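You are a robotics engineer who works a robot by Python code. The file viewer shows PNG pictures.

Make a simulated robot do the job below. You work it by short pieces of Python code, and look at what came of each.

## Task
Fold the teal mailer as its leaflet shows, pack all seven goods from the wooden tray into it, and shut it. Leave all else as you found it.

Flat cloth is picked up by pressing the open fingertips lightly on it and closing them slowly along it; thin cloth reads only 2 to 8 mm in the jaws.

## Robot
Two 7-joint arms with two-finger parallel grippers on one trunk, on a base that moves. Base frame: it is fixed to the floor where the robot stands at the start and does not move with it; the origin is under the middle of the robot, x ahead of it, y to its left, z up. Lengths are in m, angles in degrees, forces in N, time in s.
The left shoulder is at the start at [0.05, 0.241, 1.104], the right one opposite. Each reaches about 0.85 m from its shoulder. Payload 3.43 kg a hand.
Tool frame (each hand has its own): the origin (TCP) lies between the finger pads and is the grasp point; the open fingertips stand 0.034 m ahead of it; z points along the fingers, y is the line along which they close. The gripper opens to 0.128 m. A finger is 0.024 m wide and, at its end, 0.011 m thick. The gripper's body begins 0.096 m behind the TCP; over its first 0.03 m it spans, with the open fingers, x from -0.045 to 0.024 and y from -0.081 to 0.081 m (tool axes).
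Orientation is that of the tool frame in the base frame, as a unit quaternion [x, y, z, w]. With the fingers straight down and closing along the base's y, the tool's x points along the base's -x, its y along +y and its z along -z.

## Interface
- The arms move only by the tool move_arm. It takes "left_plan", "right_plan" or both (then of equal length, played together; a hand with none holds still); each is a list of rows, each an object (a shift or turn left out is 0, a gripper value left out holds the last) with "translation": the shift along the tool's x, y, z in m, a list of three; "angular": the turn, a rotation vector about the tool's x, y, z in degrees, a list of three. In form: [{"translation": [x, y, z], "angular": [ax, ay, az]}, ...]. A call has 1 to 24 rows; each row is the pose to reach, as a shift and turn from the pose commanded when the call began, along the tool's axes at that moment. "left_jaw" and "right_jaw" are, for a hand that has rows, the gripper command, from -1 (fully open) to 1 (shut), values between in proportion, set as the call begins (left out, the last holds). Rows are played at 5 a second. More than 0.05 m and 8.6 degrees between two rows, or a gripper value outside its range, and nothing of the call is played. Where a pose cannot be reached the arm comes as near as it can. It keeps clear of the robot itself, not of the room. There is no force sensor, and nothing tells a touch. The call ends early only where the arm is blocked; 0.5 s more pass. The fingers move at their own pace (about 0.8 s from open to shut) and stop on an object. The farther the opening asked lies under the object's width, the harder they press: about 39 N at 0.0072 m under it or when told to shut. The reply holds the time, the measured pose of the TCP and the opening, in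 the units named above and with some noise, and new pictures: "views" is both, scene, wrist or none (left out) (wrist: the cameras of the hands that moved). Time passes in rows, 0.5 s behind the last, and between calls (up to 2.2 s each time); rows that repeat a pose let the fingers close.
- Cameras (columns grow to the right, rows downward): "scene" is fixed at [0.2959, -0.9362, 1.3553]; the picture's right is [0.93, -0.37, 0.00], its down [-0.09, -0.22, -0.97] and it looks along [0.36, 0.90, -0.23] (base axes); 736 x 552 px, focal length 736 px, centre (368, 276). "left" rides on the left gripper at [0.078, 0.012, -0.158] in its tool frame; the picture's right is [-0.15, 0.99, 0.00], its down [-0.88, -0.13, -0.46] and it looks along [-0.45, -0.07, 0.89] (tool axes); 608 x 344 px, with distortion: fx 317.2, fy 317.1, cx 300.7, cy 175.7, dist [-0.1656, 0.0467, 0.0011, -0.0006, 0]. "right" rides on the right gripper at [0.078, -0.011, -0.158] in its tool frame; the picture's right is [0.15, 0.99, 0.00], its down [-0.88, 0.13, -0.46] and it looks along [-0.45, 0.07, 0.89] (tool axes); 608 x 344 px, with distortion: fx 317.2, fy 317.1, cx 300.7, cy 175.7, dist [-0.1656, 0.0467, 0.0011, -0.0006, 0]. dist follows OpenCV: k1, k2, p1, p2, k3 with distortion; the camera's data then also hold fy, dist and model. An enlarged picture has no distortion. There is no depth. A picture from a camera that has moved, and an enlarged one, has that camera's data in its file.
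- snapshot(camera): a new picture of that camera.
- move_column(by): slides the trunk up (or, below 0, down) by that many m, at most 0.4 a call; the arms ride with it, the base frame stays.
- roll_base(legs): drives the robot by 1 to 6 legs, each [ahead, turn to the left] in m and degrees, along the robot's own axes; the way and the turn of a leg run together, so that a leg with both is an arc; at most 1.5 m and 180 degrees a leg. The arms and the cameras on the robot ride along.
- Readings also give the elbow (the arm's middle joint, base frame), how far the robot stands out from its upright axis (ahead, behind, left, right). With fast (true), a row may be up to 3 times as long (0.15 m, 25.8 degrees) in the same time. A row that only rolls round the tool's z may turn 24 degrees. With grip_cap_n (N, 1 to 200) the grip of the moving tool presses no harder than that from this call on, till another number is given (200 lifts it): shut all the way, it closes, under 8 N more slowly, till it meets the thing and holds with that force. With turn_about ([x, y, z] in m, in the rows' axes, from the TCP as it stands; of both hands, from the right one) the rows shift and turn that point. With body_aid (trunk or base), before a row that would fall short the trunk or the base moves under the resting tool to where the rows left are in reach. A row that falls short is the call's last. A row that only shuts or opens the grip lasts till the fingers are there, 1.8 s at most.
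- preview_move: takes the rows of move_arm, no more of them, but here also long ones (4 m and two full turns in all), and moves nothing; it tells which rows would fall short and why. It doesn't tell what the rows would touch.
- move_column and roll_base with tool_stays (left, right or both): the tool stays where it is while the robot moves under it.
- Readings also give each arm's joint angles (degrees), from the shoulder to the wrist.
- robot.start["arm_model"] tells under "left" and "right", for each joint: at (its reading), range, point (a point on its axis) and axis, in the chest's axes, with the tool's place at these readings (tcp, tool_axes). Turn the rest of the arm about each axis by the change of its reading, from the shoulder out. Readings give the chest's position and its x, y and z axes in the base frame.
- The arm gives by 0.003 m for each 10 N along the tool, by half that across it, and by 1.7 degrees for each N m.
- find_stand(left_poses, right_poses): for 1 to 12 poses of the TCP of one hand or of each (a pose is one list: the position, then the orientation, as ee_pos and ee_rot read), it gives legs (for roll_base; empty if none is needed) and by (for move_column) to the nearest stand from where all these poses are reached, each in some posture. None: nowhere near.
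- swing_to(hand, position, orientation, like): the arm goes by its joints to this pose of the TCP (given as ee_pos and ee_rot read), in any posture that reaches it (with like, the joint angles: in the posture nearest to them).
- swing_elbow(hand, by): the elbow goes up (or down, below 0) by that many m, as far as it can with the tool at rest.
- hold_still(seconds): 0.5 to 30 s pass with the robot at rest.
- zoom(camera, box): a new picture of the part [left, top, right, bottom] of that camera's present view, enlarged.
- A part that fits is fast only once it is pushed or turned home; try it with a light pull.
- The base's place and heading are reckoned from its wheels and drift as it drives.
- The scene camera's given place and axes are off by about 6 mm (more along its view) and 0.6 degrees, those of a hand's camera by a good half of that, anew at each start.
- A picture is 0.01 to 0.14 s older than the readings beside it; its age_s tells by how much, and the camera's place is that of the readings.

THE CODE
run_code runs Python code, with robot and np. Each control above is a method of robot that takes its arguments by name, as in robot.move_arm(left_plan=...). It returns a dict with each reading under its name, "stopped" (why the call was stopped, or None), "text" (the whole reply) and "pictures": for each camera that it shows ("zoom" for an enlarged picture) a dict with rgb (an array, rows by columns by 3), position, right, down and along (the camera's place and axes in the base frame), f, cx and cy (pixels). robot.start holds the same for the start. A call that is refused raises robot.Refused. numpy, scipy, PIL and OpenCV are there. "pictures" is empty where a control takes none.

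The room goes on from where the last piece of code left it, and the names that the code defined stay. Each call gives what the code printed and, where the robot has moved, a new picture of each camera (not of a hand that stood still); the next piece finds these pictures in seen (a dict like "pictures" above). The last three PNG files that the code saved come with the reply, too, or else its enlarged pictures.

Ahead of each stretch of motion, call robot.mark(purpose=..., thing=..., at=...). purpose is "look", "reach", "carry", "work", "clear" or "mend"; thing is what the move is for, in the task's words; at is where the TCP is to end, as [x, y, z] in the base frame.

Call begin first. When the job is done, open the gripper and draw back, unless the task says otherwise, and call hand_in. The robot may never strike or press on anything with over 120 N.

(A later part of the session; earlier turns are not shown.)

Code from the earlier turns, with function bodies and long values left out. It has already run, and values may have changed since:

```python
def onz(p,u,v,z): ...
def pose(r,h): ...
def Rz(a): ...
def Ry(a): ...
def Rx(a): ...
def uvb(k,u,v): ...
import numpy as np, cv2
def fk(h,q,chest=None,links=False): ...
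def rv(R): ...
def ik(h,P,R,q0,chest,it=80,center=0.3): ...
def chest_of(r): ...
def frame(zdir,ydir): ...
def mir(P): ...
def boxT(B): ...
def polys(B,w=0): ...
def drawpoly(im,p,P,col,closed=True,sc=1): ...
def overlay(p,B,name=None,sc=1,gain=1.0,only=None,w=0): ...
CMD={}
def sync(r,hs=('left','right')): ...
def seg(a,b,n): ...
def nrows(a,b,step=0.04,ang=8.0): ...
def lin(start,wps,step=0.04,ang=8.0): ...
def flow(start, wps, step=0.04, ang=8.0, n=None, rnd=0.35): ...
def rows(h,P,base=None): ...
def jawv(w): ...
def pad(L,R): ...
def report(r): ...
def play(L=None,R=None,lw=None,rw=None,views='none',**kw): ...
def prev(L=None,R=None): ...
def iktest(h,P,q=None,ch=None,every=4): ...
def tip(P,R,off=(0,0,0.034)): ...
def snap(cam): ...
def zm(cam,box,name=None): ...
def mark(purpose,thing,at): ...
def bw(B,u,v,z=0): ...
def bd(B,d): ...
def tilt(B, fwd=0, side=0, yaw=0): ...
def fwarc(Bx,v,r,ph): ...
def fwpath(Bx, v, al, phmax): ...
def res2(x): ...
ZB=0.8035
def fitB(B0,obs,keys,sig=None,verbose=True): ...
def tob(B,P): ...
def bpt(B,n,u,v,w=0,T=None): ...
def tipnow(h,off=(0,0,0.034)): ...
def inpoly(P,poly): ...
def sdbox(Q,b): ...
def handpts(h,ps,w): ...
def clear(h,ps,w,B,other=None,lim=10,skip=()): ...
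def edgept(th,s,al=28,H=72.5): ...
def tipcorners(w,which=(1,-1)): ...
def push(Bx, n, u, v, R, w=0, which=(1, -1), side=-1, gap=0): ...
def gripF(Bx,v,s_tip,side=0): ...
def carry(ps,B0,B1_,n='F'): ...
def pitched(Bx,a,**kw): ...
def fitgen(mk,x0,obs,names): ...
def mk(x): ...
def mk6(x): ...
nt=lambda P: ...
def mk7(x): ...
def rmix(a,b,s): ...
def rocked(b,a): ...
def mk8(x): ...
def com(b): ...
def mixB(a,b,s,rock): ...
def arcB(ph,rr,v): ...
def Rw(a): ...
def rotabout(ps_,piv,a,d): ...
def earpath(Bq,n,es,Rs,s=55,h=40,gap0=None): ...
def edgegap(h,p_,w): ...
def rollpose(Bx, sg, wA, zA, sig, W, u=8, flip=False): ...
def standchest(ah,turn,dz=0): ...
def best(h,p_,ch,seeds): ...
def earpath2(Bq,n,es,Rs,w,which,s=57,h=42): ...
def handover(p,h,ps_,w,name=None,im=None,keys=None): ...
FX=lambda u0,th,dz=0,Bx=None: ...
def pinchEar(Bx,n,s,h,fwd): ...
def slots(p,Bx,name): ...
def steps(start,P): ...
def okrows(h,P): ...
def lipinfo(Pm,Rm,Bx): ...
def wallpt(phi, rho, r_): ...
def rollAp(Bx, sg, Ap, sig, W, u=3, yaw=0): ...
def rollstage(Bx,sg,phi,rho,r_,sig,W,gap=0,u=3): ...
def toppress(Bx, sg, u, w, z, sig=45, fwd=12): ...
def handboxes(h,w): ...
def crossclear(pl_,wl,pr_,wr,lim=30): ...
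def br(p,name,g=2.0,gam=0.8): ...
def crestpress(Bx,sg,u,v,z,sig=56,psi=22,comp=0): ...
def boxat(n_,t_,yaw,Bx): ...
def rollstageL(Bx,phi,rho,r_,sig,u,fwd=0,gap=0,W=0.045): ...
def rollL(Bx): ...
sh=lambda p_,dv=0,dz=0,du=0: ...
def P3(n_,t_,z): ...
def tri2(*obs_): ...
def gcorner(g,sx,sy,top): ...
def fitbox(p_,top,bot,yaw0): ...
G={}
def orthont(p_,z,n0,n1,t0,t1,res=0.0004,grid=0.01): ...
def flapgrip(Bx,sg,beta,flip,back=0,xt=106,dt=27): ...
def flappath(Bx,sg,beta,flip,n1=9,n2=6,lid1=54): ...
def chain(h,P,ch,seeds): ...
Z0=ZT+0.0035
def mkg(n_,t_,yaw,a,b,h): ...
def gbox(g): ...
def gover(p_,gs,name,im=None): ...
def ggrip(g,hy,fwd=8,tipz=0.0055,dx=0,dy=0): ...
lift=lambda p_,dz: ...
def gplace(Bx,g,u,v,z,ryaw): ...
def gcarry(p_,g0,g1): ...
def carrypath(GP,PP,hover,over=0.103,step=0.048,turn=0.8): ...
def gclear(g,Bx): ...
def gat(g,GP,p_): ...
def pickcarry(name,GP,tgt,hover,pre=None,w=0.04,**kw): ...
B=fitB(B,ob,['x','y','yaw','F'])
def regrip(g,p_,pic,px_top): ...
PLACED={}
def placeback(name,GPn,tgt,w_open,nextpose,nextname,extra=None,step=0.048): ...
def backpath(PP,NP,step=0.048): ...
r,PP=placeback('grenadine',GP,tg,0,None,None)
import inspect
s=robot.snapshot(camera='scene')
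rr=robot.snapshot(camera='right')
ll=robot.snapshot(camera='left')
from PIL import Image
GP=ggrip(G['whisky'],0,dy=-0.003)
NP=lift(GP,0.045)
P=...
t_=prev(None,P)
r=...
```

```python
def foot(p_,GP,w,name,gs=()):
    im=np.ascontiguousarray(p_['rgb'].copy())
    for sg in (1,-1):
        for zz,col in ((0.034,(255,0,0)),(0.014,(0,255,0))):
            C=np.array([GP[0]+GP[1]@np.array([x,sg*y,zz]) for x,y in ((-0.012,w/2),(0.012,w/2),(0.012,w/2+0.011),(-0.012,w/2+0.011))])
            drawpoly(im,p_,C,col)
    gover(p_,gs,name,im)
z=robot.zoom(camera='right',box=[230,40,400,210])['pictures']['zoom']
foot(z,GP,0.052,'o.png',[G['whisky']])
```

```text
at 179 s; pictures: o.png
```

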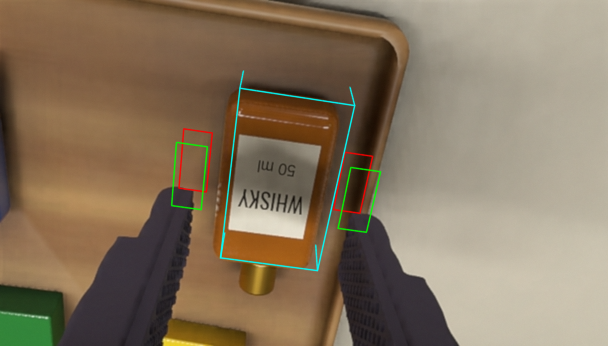

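```python
z=robot.zoom(camera='right',box=[230,40,400,210])['pictures']['zoom']
im=np.ascontiguousarray(z['rgb'].copy())
cur=pose(r,'right')
for sg in (1,-1):
    for zz,col in ((0.034,(255,0,0)),(0.002,(0,255,0))):
        C=np.array([cur[0]+cur[1]@np.array([x,sg*y,zz]) for x,y in ((-0.012,.026),(0.012,.026),(0.012,.037),(-0.012,.037))]);drawpoly(im,z,C,col)
gover(z,[G['whisky']],'o.png',im)
Image.open('o.png').resize((1216,688),Image.LANCZOS).save('o.png')
g=G['whisky']
def ing(g,P): return (Rz(g['yaw']).T@(P-np.array([g['x'],g['y'],g['z']]))*1e3).round(1)
for nm_,px,zz in [('botL',(230,110),0.012),('botR',(339,122),0.012),('capL',(214,245),0.012),('capR',(312,255),0.012),('lab1',(239,135),.02),('lab2',(320,145),.02),('lab3',(229,231),.02),('lab4',(304,240),.02),('rimin',(367,170),0.018),('rimout',(381,170),0.018),('rimin',(367,170),0.025),('rimout',(381,170),0.025)]:
    print(nm_,ing(g,onz(z,px[0],px[1],Z0+zz)))
print(ing(g,GP[0]))
```

```text
botL [-23.8 -22.7  12. ]
botR [-25.3  17.2  12. ]
capL [ 34.6 -23.3  12. ]
capR [33.1 17.8 12. ]
lab1 [-18.1 -18.2  20. ]
lab2 [-18.8  11.   20. ]
lab3 [ 22.1 -17.7  20. ]
lab4 [21.6 12.2 20. ]
rimin [-10.9  30.4  18. ]
rimout [-11.7  35.5  18. ]
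rimin [-14.   28.9  25. ]
rimout [-14.8  33.9  25. ]
[-3.7 -3.  39.2]
at 179 s; pictures: o.png
```

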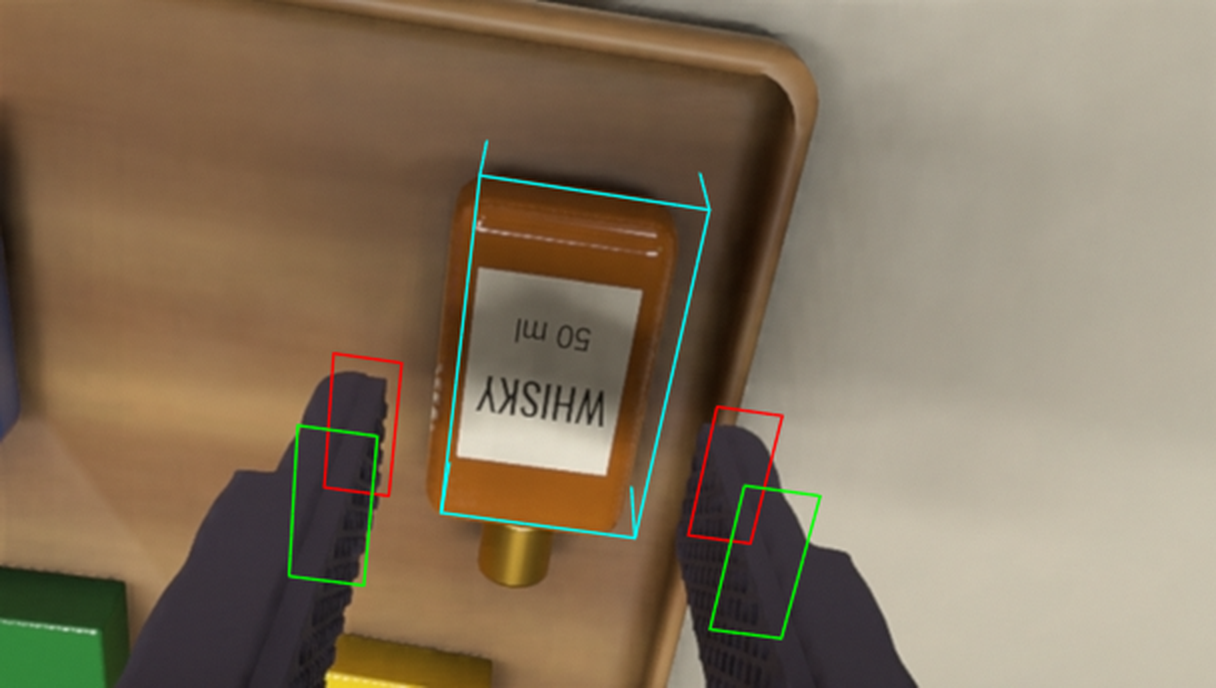

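```python
g=G['whisky']
pre=[ggrip(g,0,dy=-0.0045,tipz=0.028),ggrip(g,0,dy=-0.005,tipz=0.015),ggrip(g,0,dy=-0.0062,tipz=0.006)]
o=Rz(g['yaw'])@np.array([0,-0.0062,0]);G['whisky']=dict(g,x=g['x']+o[0],y=g['y']+o[1])
GP=pre[-1]
tg=gplace(B,G['whisky'],-32,60,0.5,0)
r=pickcarry('whisky',GP,tg,0.075,pre=pre)
pic=robot.snapshot(camera='right')['pictures']['right']
gover(pic,[PLACED['grenadine'],tg,gat(G['whisky'],GP,pose(r,'right'))],'o.png');Image.open('o.png').resize((1216,688),Image.LANCZOS).save('o.png')
```

```text
good (16.6, 'F') hand [(4.9, 'tip+', 'base'), (4.9, 'tip-', 'base')] 12 (99,)
every row is in reach
left pos [0.7538 0.3896 0.9685] err mm [1.8 1.1 0. ] deg [-0.2 -0.   0. ] w 0.0301 q [87.2, 35.2, -65.2, 58.7, 97.2, -105.4, -61.6]
right pos [ 0.6854 -0.2947  0.8441] err mm [-1.4  0.3  0.4] deg [-0.1  0.1  0. ] w 0.0523 q [72.7, 91.2, -78.0, 121.0, -96.1, 78.2, -152.6]
t 179.8 stopped None chest [0.2446, 0.0438, 1.1035]
left pos [0.7538 0.3895 0.9686] err mm [1.8 1.  0.1] deg [-0.1 -0.1  0.1] w 0.0301 q [86.6, 35.1, -64.4, 58.9, 96.6, -105.6, -61.6]
right pos [0.686  0.2005 0.9198] err mm [-2.5  0.   1.1] deg [-0.1  0.1 -0.2] w 0.0414 q [90.9, 0.3, -82.4, 80.5, -98.1, 96.0, -103.8]
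t 183.7 stopped None chest [0.2449, 0.0442, 1.1051]
at 184 s; pictures: scene, right, o.png
```

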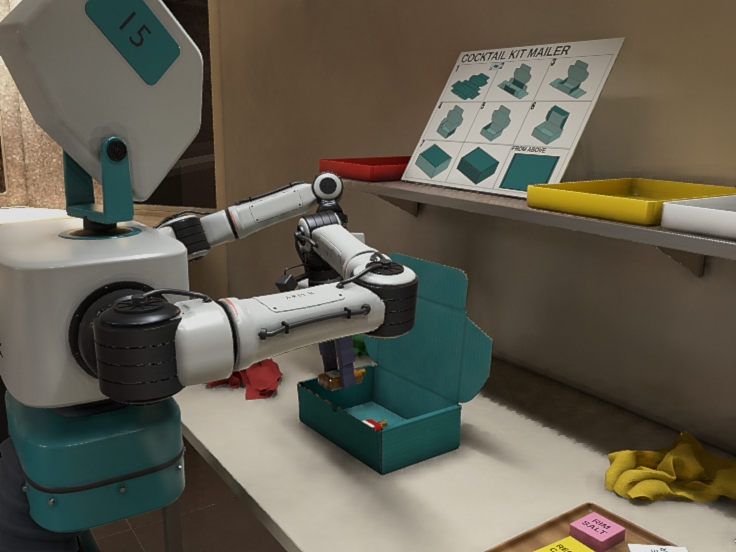

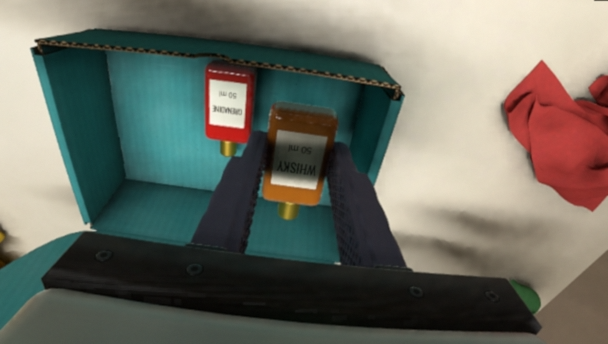

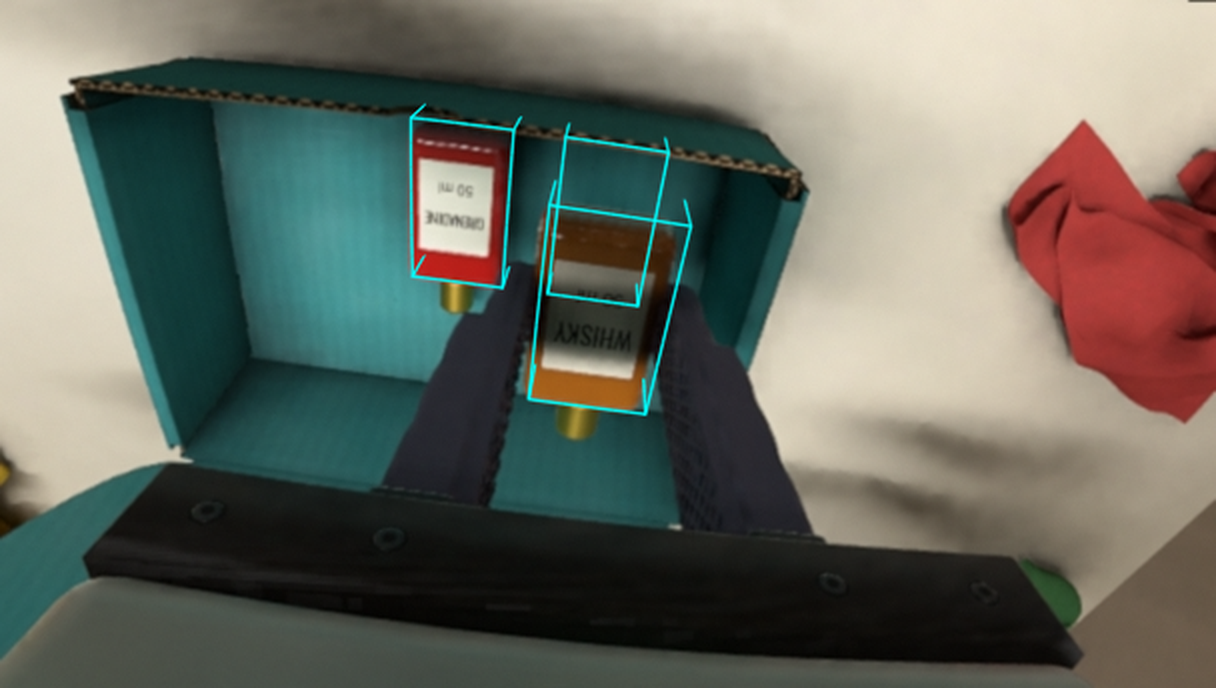

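```python
def backp(PP,NP,zt=0.134,step=0.047,turn=1.0):
    e=NP[0]-PP[0];e[2]=0;e/=np.linalg.norm(e);a=lift(PP,0.012)
    return [lift(PP,0.0015),a]+flow(a,[(np.r_[PP[0][:2],max(ZB+0.09,a[0][2]+0.03)],PP[1]),(np.r_[(PP[0]+0.06*e)[:2],ZB+zt],PP[1]),(np.r_[(NP[0]-0.07*e)[:2],ZB+zt-0.005],rmix(PP[1],NP[1],turn)),NP],step=step)
def goback(PP,NP,w,name,nxt,w2=None,**kw):
    P=backp(PP,NP,**kw)
    print(len(P),okrows('right',P),sorted(sum([clear('right',p_,w,B) for p_ in P],[]))[:3])
    t_=prev(None,P)
    if not('every row' in t_ and okrows('right',P)): return None
    mark('reach',nxt,NP[0])
    return play(None,P,rw=w,views='wrist')
r,PP=placeback('whisky',GP,tg,0,None,None)
GP=ggrip(G['curacao'],0,dy=0.004)
r=goback(PP,lift(GP,0.045),0.052,'whisky','curacao')
z=robot.zoom(camera='right',box=[205,40,375,210])['pictures']['zoom']
foot(z,GP,0.052,'o.png',[G['curacao']]);Image.open('o.png').resize((1216,688),Image.LANCZOS).save('o.png')
```

```text
left pos [0.7538 0.3896 0.9684] err mm [ 1.8  1.1 -0.1] deg [-0.1 -0.   0. ] w 0.0301 q [86.6, 35.1, -64.4, 58.9, 96.6, -105.6, -61.6]
right pos [0.686  0.2006 0.842 ] err mm [-2.5  0.1 -1.7] deg [ 0.   0.1 -0.1] w 0.0414 q [84.1, 0.9, -88.2, 81.1, -103.7, 89.0, -103.0]
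t 184.8 stopped None chest [0.2449, 0.0444, 1.1051]
17 True [(6.4, 'tip+', 'base'), (6.4, 'tip-', 'base'), (9.3, 'tip+', 'table')]
right hand would fall short: row 17 (row 17: joint 7 at its end (1 is at the shoulder); short by 0.022 m and 0.0 degrees; another posture of the arm reaches the last pose; with body_aid the robot looks for a place from which the rows are in reach)
at 185 s; pictures: scene, right, o.png
```

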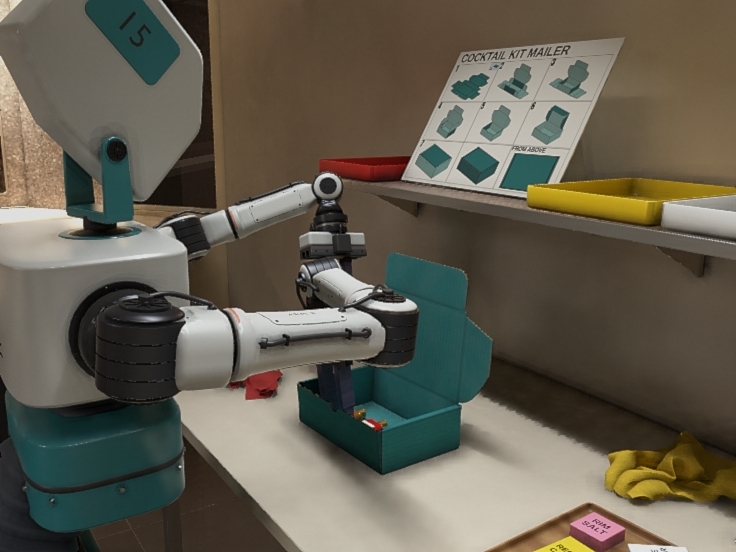

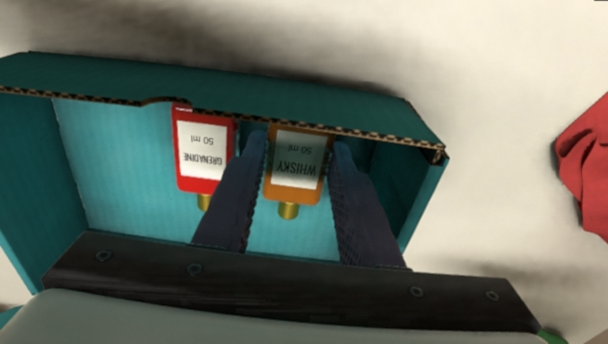

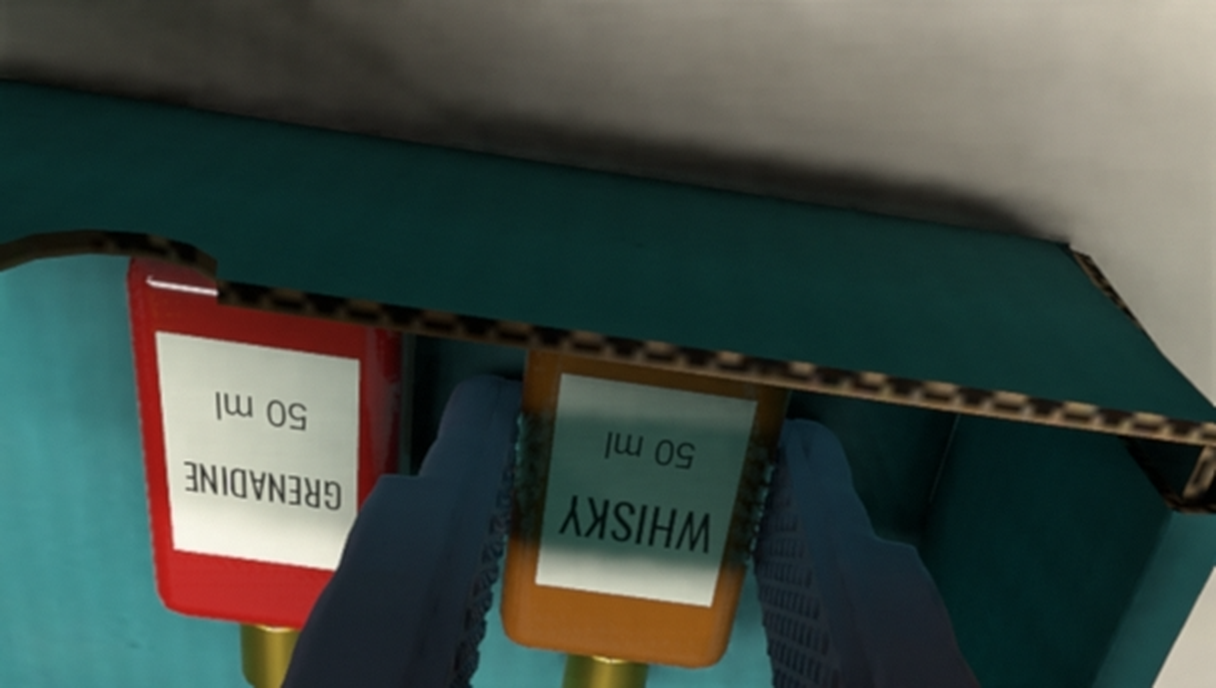

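```python
for hy,fw in [(-3,8),(-3,12),(0,14),(-3,15),(0,18),(-5,10)]:
    GPx=ggrip(G['curacao'],hy,fwd=fw,dy=0.005,tipz=0.006)
    P=backp(PP,lift(GPx,0.045))+[lift(GPx,0.02),GPx]
    print(hy,fw,end=' ');prev(None,P)
```

```text
-3 8 every row is in reach
-3 12 every row is in reach
0 14 right hand would fall short: row 17, 18, 19 (row 17: joint 7 at its end (1 is at the shoulder); short by 0.023 m and 0.0 degrees; another posture of the arm reaches the last pose; with body_aid the robot looks for a place from which the rows are in reach)
-3 15 every row is in reach
0 18 right hand would fall short: row 17, 18, 19 (row 17: joint 7 at its end (1 is at the shoulder); short by 0.024 m and 1.0 degrees; another posture of the arm reaches the last pose; with body_aid the robot looks for a place from which the rows are in reach)
-5 10 every row is in reach
at 185 s; pictures: scene
```

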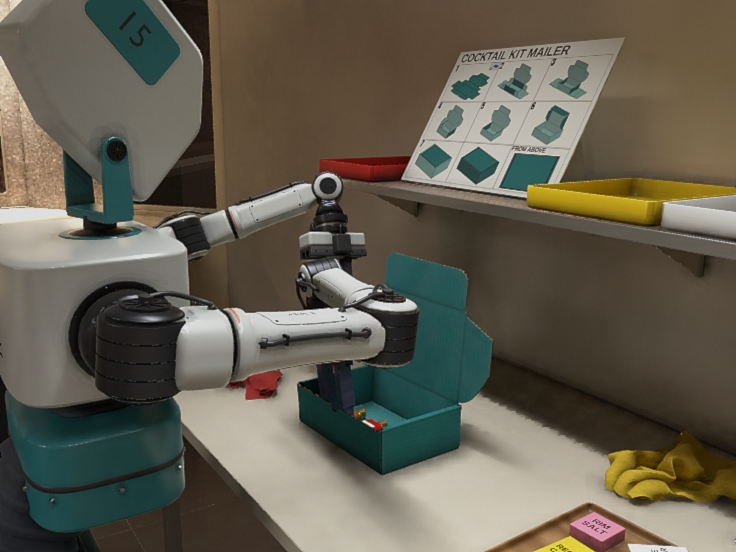

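```python
GP=ggrip(G['curacao'],-3.5,dy=0.005,tipz=0.006)
r=goback(PP,lift(GP,0.042),0.052,'whisky','curacao')
z=robot.zoom(camera='right',box=[195,40,365,210])['pictures']['zoom']
foot(z,GP,0.052,'o.png',[G['curacao']]);Image.open('o.png').resize((1216,688),Image.LANCZOS).save('o.png')
```

```text
17 True [(6.4, 'tip+', 'base'), (6.4, 'tip-', 'base'), (9.3, 'tip+', 'table')]
every row is in reach
left pos [0.7538 0.3897 0.9687] err mm [1.8 1.2 0.2] deg [-0.1 -0.   0. ] w 0.0301 q [87.0, 35.0, -64.3, 58.6, 96.7, -105.9, -61.5]
right pos [ 0.714  -0.4079  0.8858] err mm [-3.1 -0.1  0.1] deg [0.  0.1 0.1] w 0.0522 q [76.5, 95.7, -74.5, 102.5, -89.2, 83.8, -172.7]
t 188.7 stopped None chest [0.2454, 0.0446, 1.1025]
at 189 s; pictures: scene, right, o.png
```

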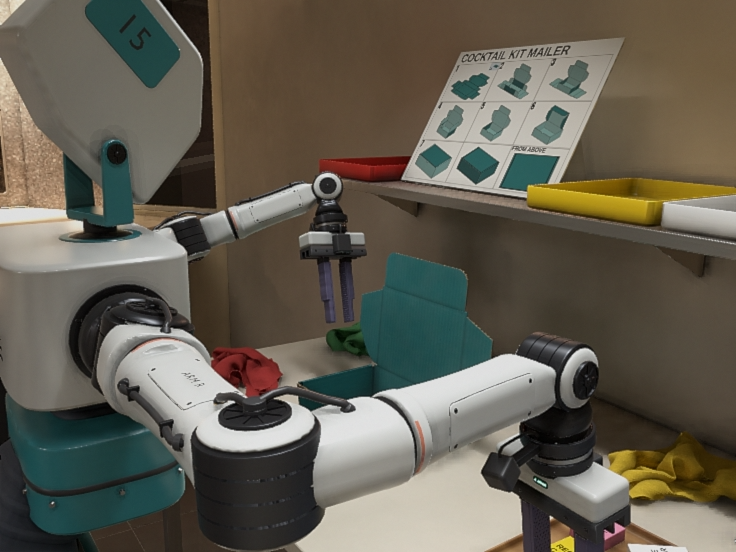

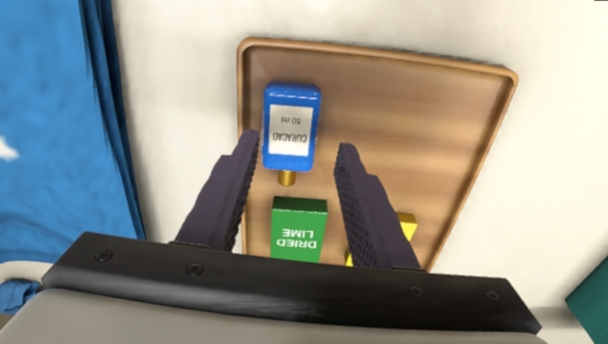

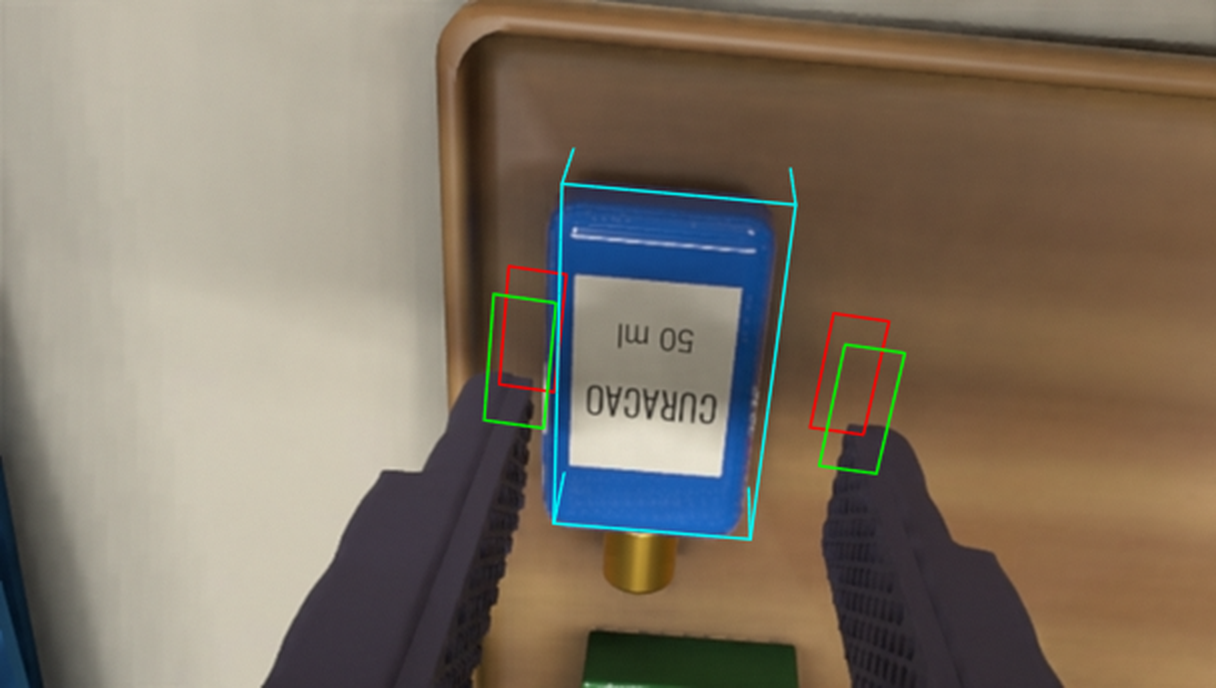

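```python
g=G['curacao']
pre=[ggrip(g,-3.5,dy=0.0046,tipz=0.028,dx=0.002),ggrip(g,-3.5,dy=0.0048,tipz=0.015,dx=0.002),ggrip(g,-3.5,dy=0.006,tipz=0.006,dx=0.002)]
o=Rz(g['yaw'])@np.array([0.002,0.006,0]);G['curacao']=dict(g,x=g['x']+o[0],y=g['y']+o[1],yaw=g['yaw']-3.5)
GP=pre[-1]
tg=gplace(B,G['curacao'],-32,-60,0.5,0)
r=pickcarry('curacao',GP,tg,0.075,pre=pre)
if r:
    pic=robot.snapshot(camera='right')['pictures']['right']
    gover(pic,list(PLACED.values())+[tg,gat(G['curacao'],GP,pose(r,'right'))],'o.png');Image.open('o.png').resize((1216,688),Image.LANCZOS).save('o.png')
```

```text
good (16.6, 'F') hand [(5.0, 'tip+', 'base'), (5.0, 'tip-', 'base')] 12 (99,)
every row is in reach
left pos [0.7517 0.3917 0.9684] err mm [-0.3  3.2 -0.1] deg [-0.4 -0.2  0. ] w 0.0301 q [86.9, 35.0, -64.3, 58.7, 96.6, -105.8, -61.6]
right pos [ 0.7182 -0.4068  0.8586] err mm [-0.6 -0.3 14.9] deg [-1.4 -0.8 -0.2] w 0.0522 q [73.3, 95.1, -76.7, 102.8, -91.8, 78.4, -171.4]
t 189.6 stopped None chest [0.2436, 0.046, 1.1025]
left pos [0.7523 0.3903 0.9697] err mm [0.3 1.8 1.2] deg [-0.2  0.1 -0. ] w 0.0301 q [87.3, 35.3, -65.5, 58.8, 97.5, -105.2, -61.6]
right pos [0.7212 0.0853 0.919 ] err mm [2.5 1.1 0.3] deg [-0.1 -0.1 -0.2] w 0.0001 q [89.5, 21.3, -80.6, 96.5, -97.2, 96.9, -108.9]
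t 194.1 stopped None chest [0.2458, 0.0445, 1.1024]
at 194 s; pictures: scene, right, o.png
```

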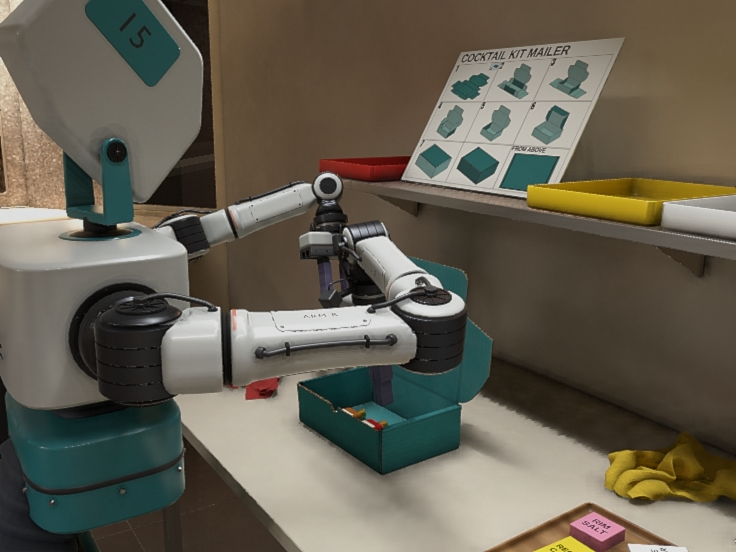

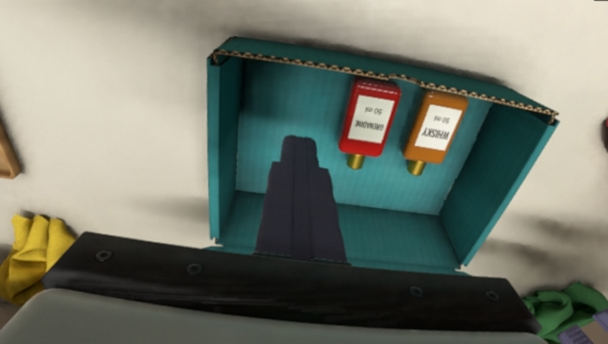

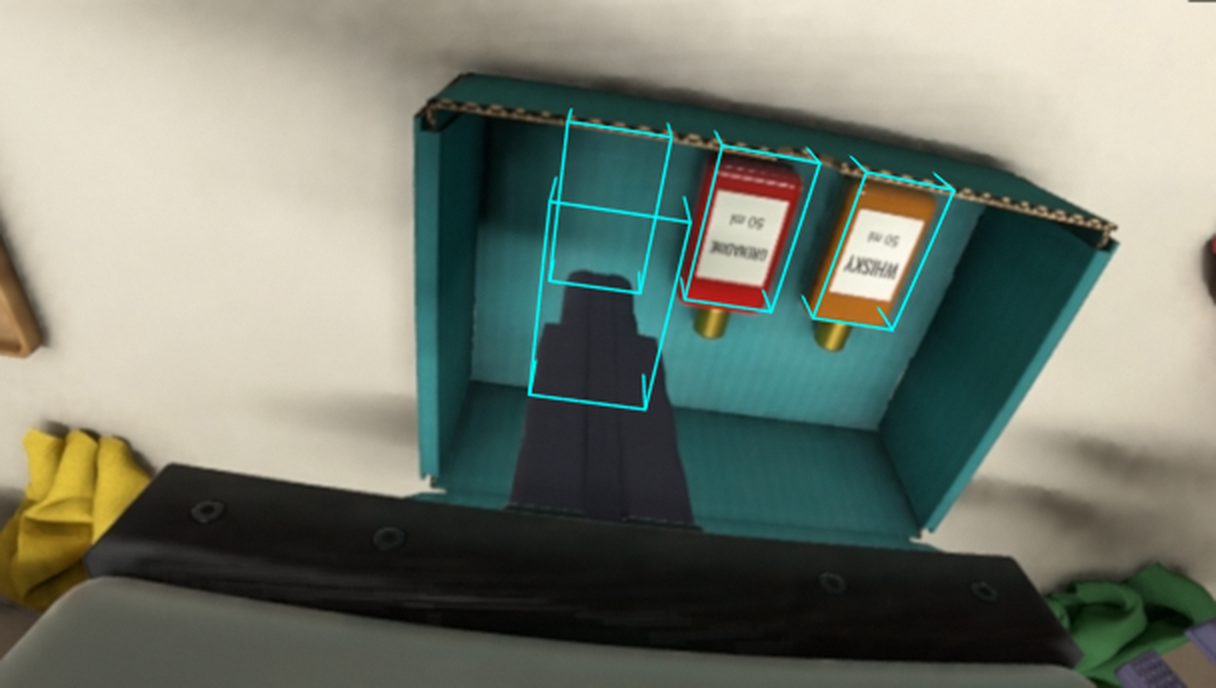

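```python
G['curacao']=dict(g)   # as it was measured
g=G['curacao'];o=Rz(g['yaw'])@np.array([0.009,0,0])
CU=dict(g,x=g['x']+o[0],y=g['y']+o[1],a=0.086)   # body and cap together
GP=ggrip(CU,-90,fwd=10,tipz=0.0045)
NP=lift(GP,0.05);p0=CMD['right'];e=NP[0]-p0[0];e[2]=0;e/=np.linalg.norm(e)
P=flow(p0,[(np.r_[(p0[0]+0.07*e)[:2],ZB+0.136],rmix(p0[1],NP[1],0.13)),(np.r_[(NP[0]-0.07*e)[:2],ZB+0.128],rmix(p0[1],NP[1],0.87)),NP],step=0.047)
print(len(P),okrows('right',P),sorted(sum([clear('right',p_,0.098,B,lim=20) for p_ in P],[]))[:3])
if 'every row' in prev(None,P+[GP]) and okrows('right',P):
    mark('mend','curacao',NP[0]);r=play(None,P,rw=0.098,views='wrist')
    z=robot.zoom(camera='right',box=[150,20,450,220])['pictures']['zoom']
    foot(z,GP,0.098,'o.png',[CU,G['lime']]);Image.open('o.png').resize((1216,688),Image.LANCZOS).save('o.png')
```

```text
12 True []
every row is in reach
left pos [0.7523 0.3905 0.9695] err mm [0.3 2.  1. ] deg [-0.2 -0.   0. ] w 0.0301 q [87.3, 35.3, -65.5, 58.8, 97.5, -105.2, -61.6]
right pos [ 0.7283 -0.4046  0.8907] err mm [-0.9  0.4 -1.3] deg [ 0.1 -0.2 -0.2] w 0.0978 q [79.5, 86.3, -75.5, 101.0, -99.8, 95.8, -79.2]
t 197.6 stopped None chest [0.2459, 0.0447, 1.1024]
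at 198 s; pictures: scene, right, o.png
```

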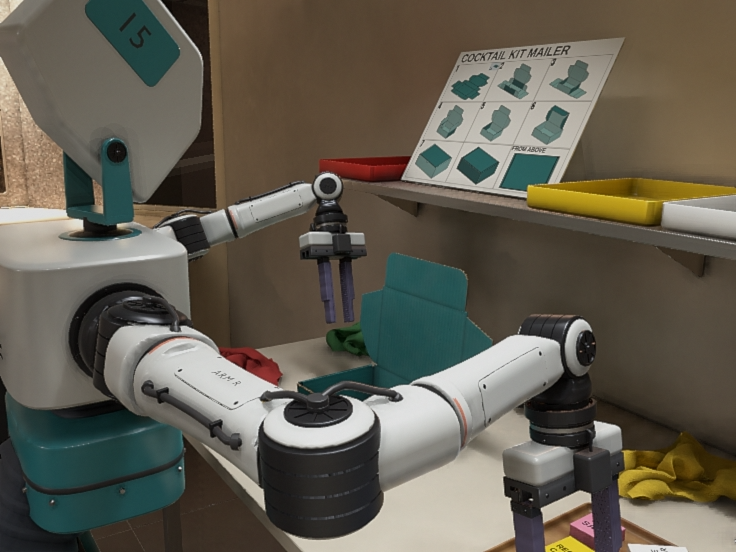

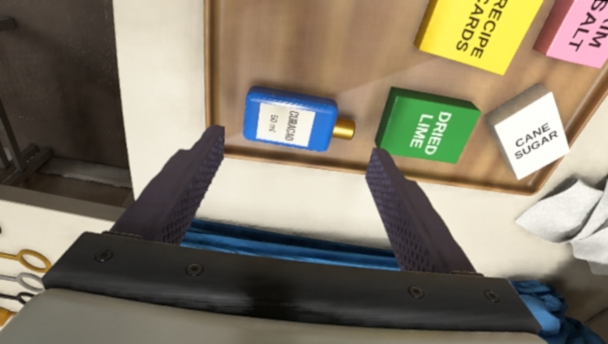

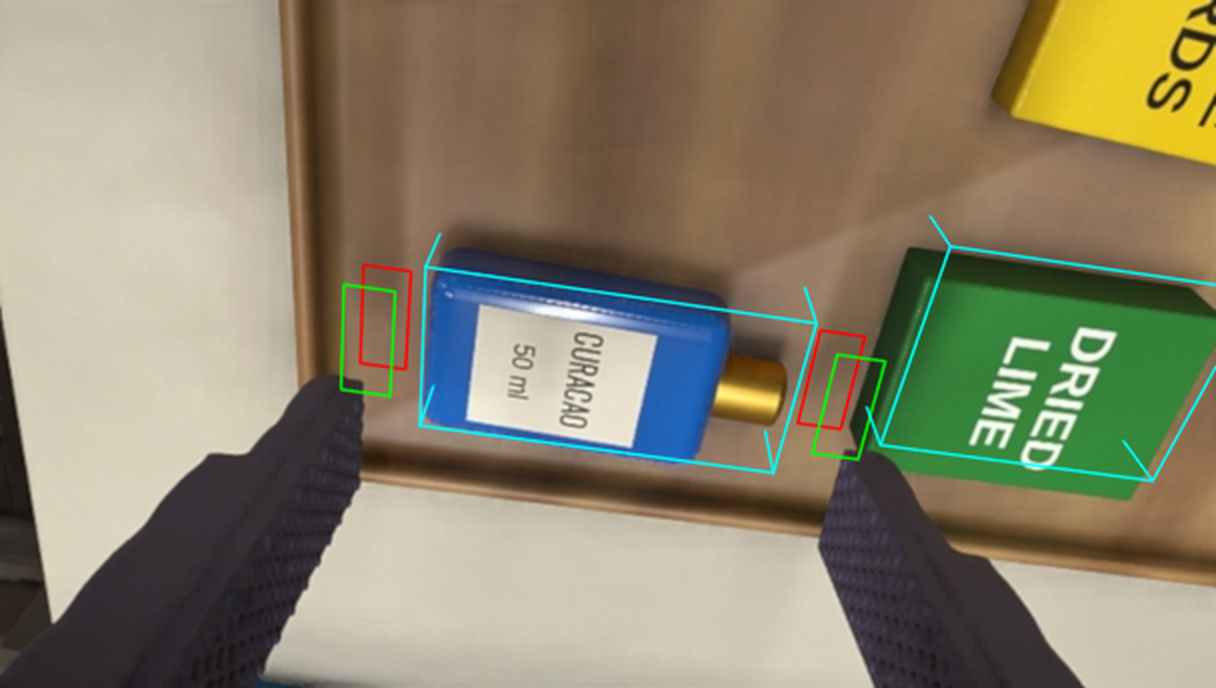

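```python
def pick2(name,GP,tgt,hover,wg,over=0.103,purpose='reach',pre=None):
    g=G[name];PP=gcarry(GP,g,tgt);d=PP[0]-GP[0];d[2]=0;e=d/np.linalg.norm(d);zt=max(GP[0][2]+over,PP[0][2]+hover+0.01)
    a=lift(GP,0.02)
    P=flow(a,[(lift(GP,0.055)[0],rmix(GP[1],PP[1],0.05)),(np.r_[(GP[0]+e*0.10)[:2],zt],rmix(GP[1],PP[1],0.3)),(np.r_[(PP[0]-e*0.05)[:2],zt],rmix(GP[1],PP[1],0.95)),lift(PP,hover)],step=0.047)
    D=pre or lin(CMD['right'],[lift(GP,0.012),GP],step=0.03)
    print('good',min(gclear(gat(g,GP,p_),B) for p_ in P+[PP]),'hand',sorted(sum([clear('right',p_,wg+0.008,B) for p_ in P+[lift(PP,0.04),lift(PP,0.02),PP]],[]))[:3],len(P),min([crossclear(CMD['left'],0.03,p_,wg,60) or [(99,)] for p_ in P[-4:]])[0])
    if 'every row' not in prev(None,D+P[::2]+[PP]): return None
    mark(purpose,name,GP[0]);r=play(None,D)
    ez=(pose(r,'right')[0][2]-GP[0][2])*1e3
    if ez>4: print('STUCK HIGH',ez);return None
    mark('carry',name+' into the teal mailer',PP[0]);r=play(None,[GP,a]+P,rw=0)
    return r
o=Rz(g['yaw'])@np.array([0.0012,0.001,0]);CU=dict(CU,x=CU['x']+o[0],y=CU['y']+o[1],a=0.085);G['curacao']=CU
GP=ggrip(CU,-90,fwd=10,tipz=0.0045)
tg=gplace(B,CU,47,-46,0.5,90)
r=pick2('curacao',GP,tg,0.075,0.085)
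if r:
    pic=robot.snapshot(camera='right')['pictures']['right']
    gover(pic,list(PLACED.values())+[tg,gat(G['curacao'],GP,pose(r,'right'))],'o.png');Image.open('o.png').resize((1216,688),Image.LANCZOS).save('o.png')
```

```text
good (10.8, 'B') hand [(2.9, 'tip+', 'base'), (2.9, 'tip-', 'base'), (4.9, 'fin-', 'iR')] 13 (99,)
every row is in reach
left pos [0.7524 0.3904 0.9695] err mm [0.4 1.9 1. ] deg [-0.2 -0.2  0.1] w 0.0301 q [87.3, 35.3, -65.5, 58.8, 97.5, -105.2, -61.6]
right pos [ 0.7281 -0.4044  0.8409] err mm [-2.  -0.6 -1.1] deg [ 0.1 -0.2 -0.2] w 0.0978 q [74.1, 86.2, -78.6, 100.9, -101.7, 87.7, -77.8]
t 198.6 stopped None chest [0.2459, 0.0447, 1.1024]
left pos [0.7523 0.3905 0.9695] err mm [0.3 2.  1. ] deg [-0.2 -0.   0. ] w 0.0301 q [87.0, 35.3, -65.4, 58.9, 97.3, -105.1, -61.7]
right pos [0.7887 0.1176 0.9179] err mm [-1.5  0.5  0.9] deg [ 0.2 -0.   0.2] w 0.086 q [89.4, 13.3, -80.8, 77.0, -101.2, 93.4, -120.7]
t 203.5 stopped None chest [0.2464, 0.0437, 1.1057]
at 204 s; pictures: scene, right, o.png
```

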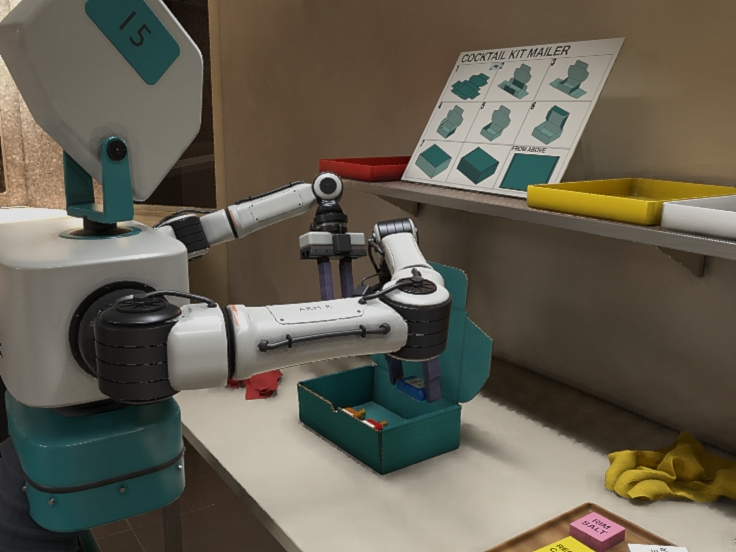

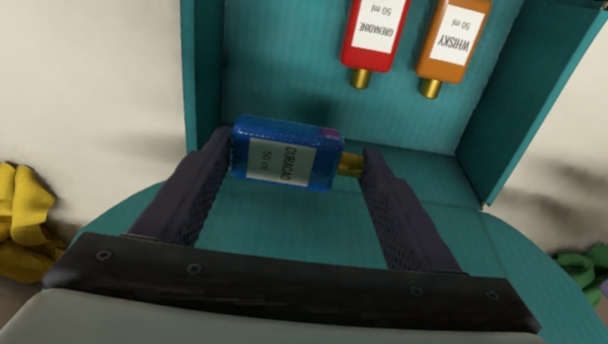

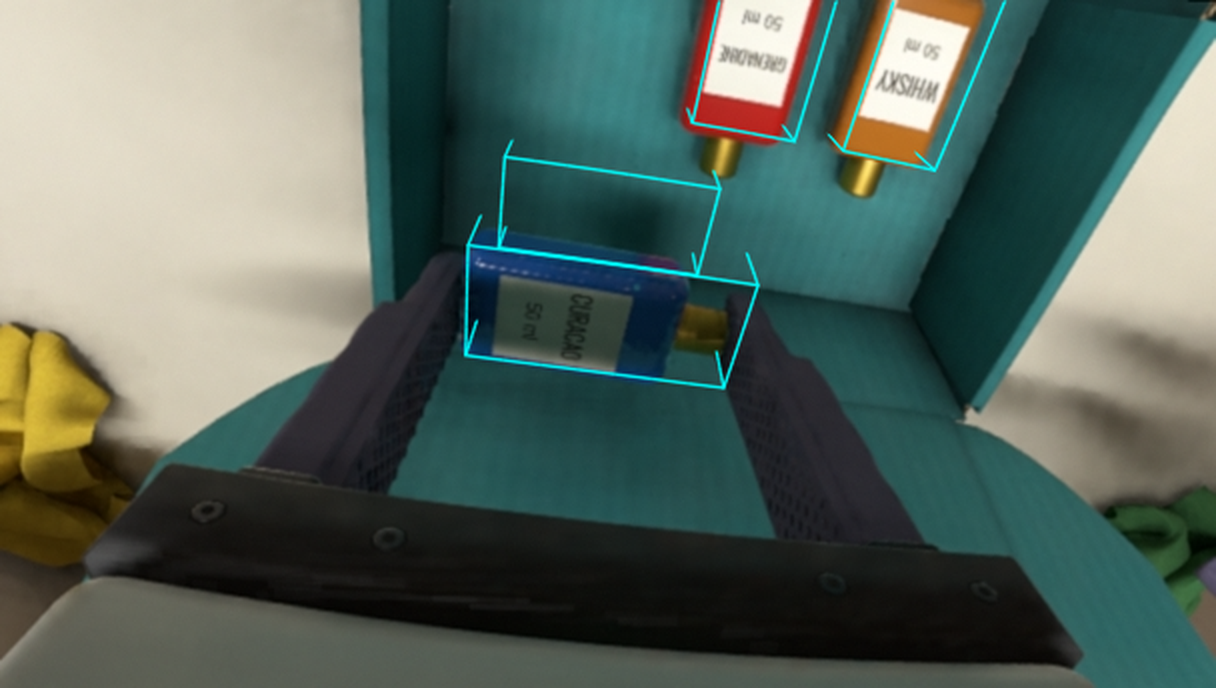

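```python
tg=gplace(B,CU,47,-44,0.5,90)
r,PP=placeback('curacao',GP,tg,0,None,None)
if abs(pose(r,'right')[0][2]-PP[0][2])<0.004:
    GP=ggrip(G['sugar'],0,fwd=8,tipz=0.005)
    NP=lift(GP,0.05)
    P=backp(PP,NP,turn=0.9)
    print([ (round(nt(p_[0])[0],3),round(nt(p_[0])[1],3),round(p_[0][2],3)) for p_ in P])
    r=goback(PP,NP,0.094,'curacao','cane sugar',turn=0.9)
    if r:
        z=robot.zoom(camera='right',box=[150,20,450,220])['pictures']['zoom']
        foot(z,GP,0.060,'o.png',[G['sugar'],G['lime'],G['salt']]);Image.open('o.png').resize((1216,688),Image.LANCZOS).save('o.png')
```

```text
left pos [0.7523 0.3905 0.9696] err mm [0.3 2.  1.1] deg [-0.2 -0.2  0.1] w 0.0301 q [87.0, 35.3, -65.5, 58.9, 97.3, -105.1, -61.7]
right pos [0.789  0.1188 0.8428] err mm [-0.7 -0.3  0.8] deg [ 0.2 -0.   0.2] w 0.086 q [82.8, 13.6, -85.1, 77.2, -106.2, 86.3, -119.9]
t 204.6 stopped None chest [0.2463, 0.0438, 1.1057]
[(np.float64(0.798), np.float64(-0.039), np.float64(0.843)), (np.float64(0.798), np.float64(-0.039), np.float64(0.854)), (np.float64(0.798), np.float64(-0.046), np.float64(0.896)), (np.float64(0.8), np.float64(-0.08), np.float64(0.923)), (np.float64(0.803), np.float64(-0.122), np.float64(0.933)), (np.float64(0.805), np.float64(-0.166), np.float64(0.936)), (np.float64(0.808), np.float64(-0.21), np.float64(0.936)), (np.float64(0.81), np.float64(-0.253), np.float64(0.935)), (np.float64(0.813), np.float64(-0.297), np.float64(0.935)), (np.float64(0.815), np.float64(-0.341), np.float64(0.934)), (np.float64(0.818), np.float64(-0.384), np.float64(0.932)), (np.float64(0.82), np.float64(-0.428), np.float64(0.928)), (np.float64(0.823), np.float64(-0.469), np.float64(0.914)), (np.float64(0.825), np.float64(-0.507), np.float64(0.893))]
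14 True [(4.4, 'tip+', 'base'), (4.4, 'tip-', 'base'), (5.5, 'tip-', 'iR')]
every row is in reach
left pos [0.7522 0.3907 0.9695] err mm [0.2 2.2 1. ] deg [-0.2 -0.2  0.1] w 0.0301 q [87.0, 35.4, -65.4, 58.9, 97.3, -105.1, -61.7]
right pos [ 0.9083 -0.3358  0.8929] err mm [-0.6 -1.6  0.2] deg [ 0.3 -0.1  0.2] w 0.0934 q [86.5, 53.4, -78.6, 56.9, -101.5, 89.9, -139.1]
t 207.8 stopped None chest [0.2463, 0.0439, 1.1057]
at 208 s; pictures: scene, right, o.png
```

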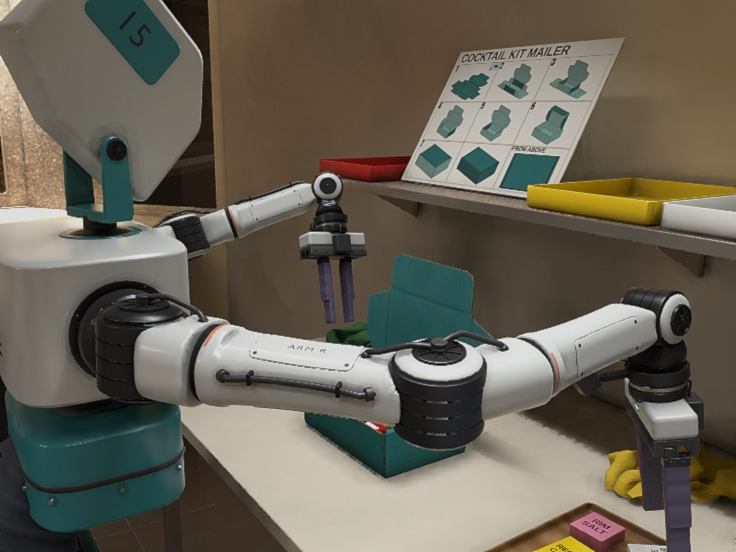

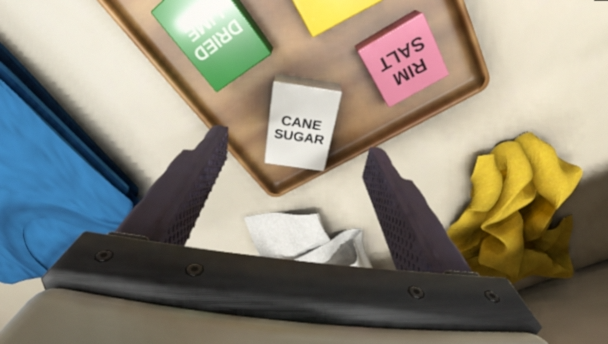

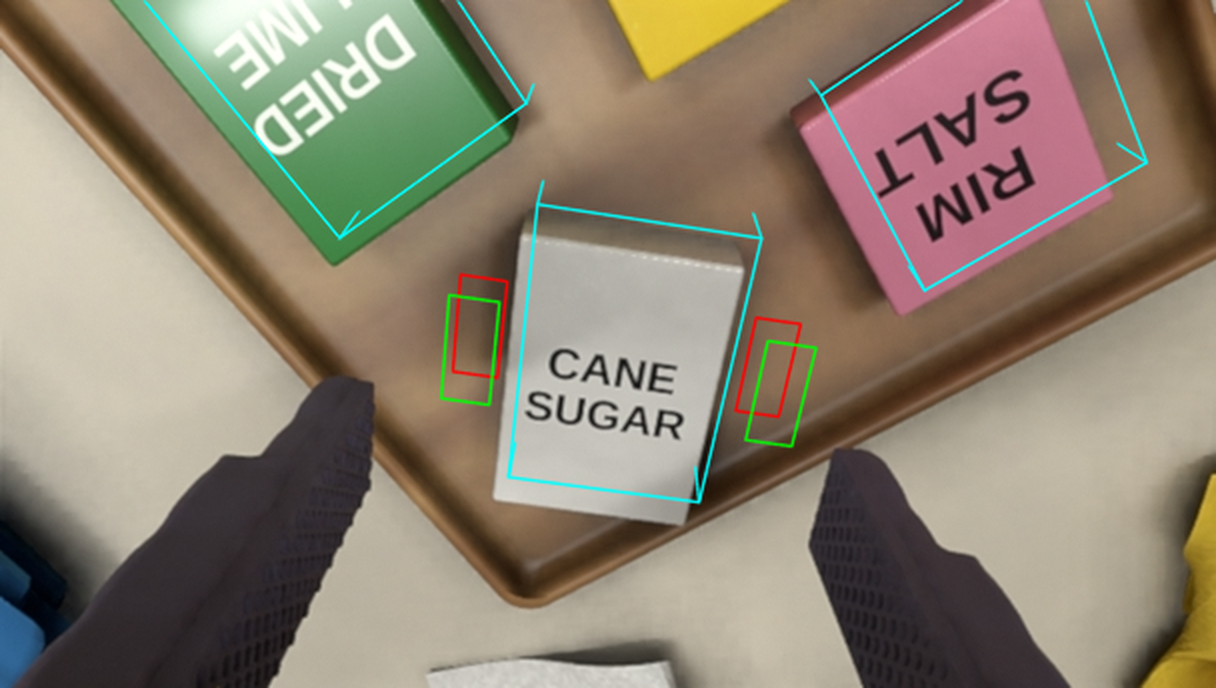

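```python
zt_=z
zs=robot.zoom(camera='scene',box=[280,240,520,490])['pictures']['zoom']
Image.fromarray(zs['rgb']).save('s.png')
pl=robot.snapshot(camera='left')['pictures']['left']
overlay(pl,B,'l.png') if False else None
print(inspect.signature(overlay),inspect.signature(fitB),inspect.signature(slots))
Image.fromarray(pl['rgb']).resize((1216,688),Image.LANCZOS).save('l.png')
print(zs['rgb'].shape)
```

```text
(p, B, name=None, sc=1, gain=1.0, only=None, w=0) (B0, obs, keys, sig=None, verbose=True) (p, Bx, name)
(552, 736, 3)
at 208 s; pictures: s.png, l.png
```

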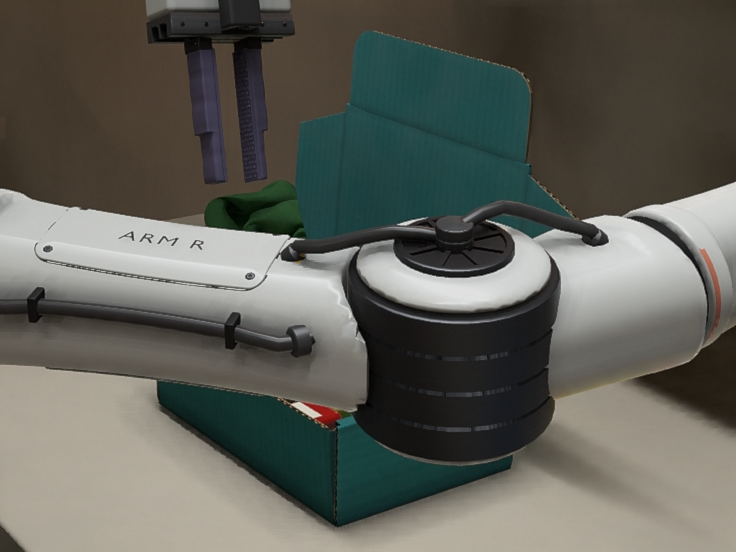

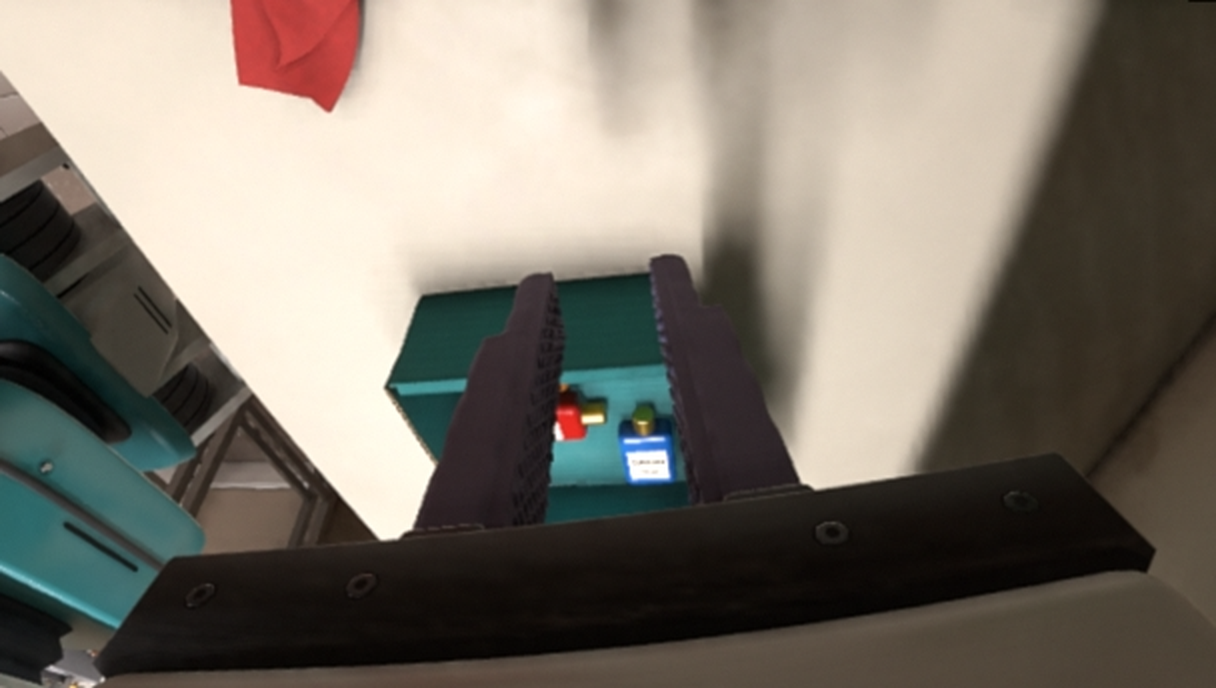

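```python
s_old=s['pictures']['scene'];s_new=robot.snapshot(camera='scene')['pictures']['scene']
def crop(p_,box,sc=6): return np.array(Image.fromarray(p_['rgb']).crop(box).resize(((box[2]-box[0])*sc,(box[3]-box[1])*sc),Image.BICUBIC))
bx=(285,400,485,490)
Image.fromarray(np.vstack([crop(s_old,bx),crop(s_new,bx)])).save('s.png')
bx2=(170,110,370,220)
Image.fromarray(np.vstack([crop(ll['pictures']['left'],bx2,5),crop(pl,bx2,5)])).save('l.png')
```

```text
at 208 s; pictures: s.png, l.png
```

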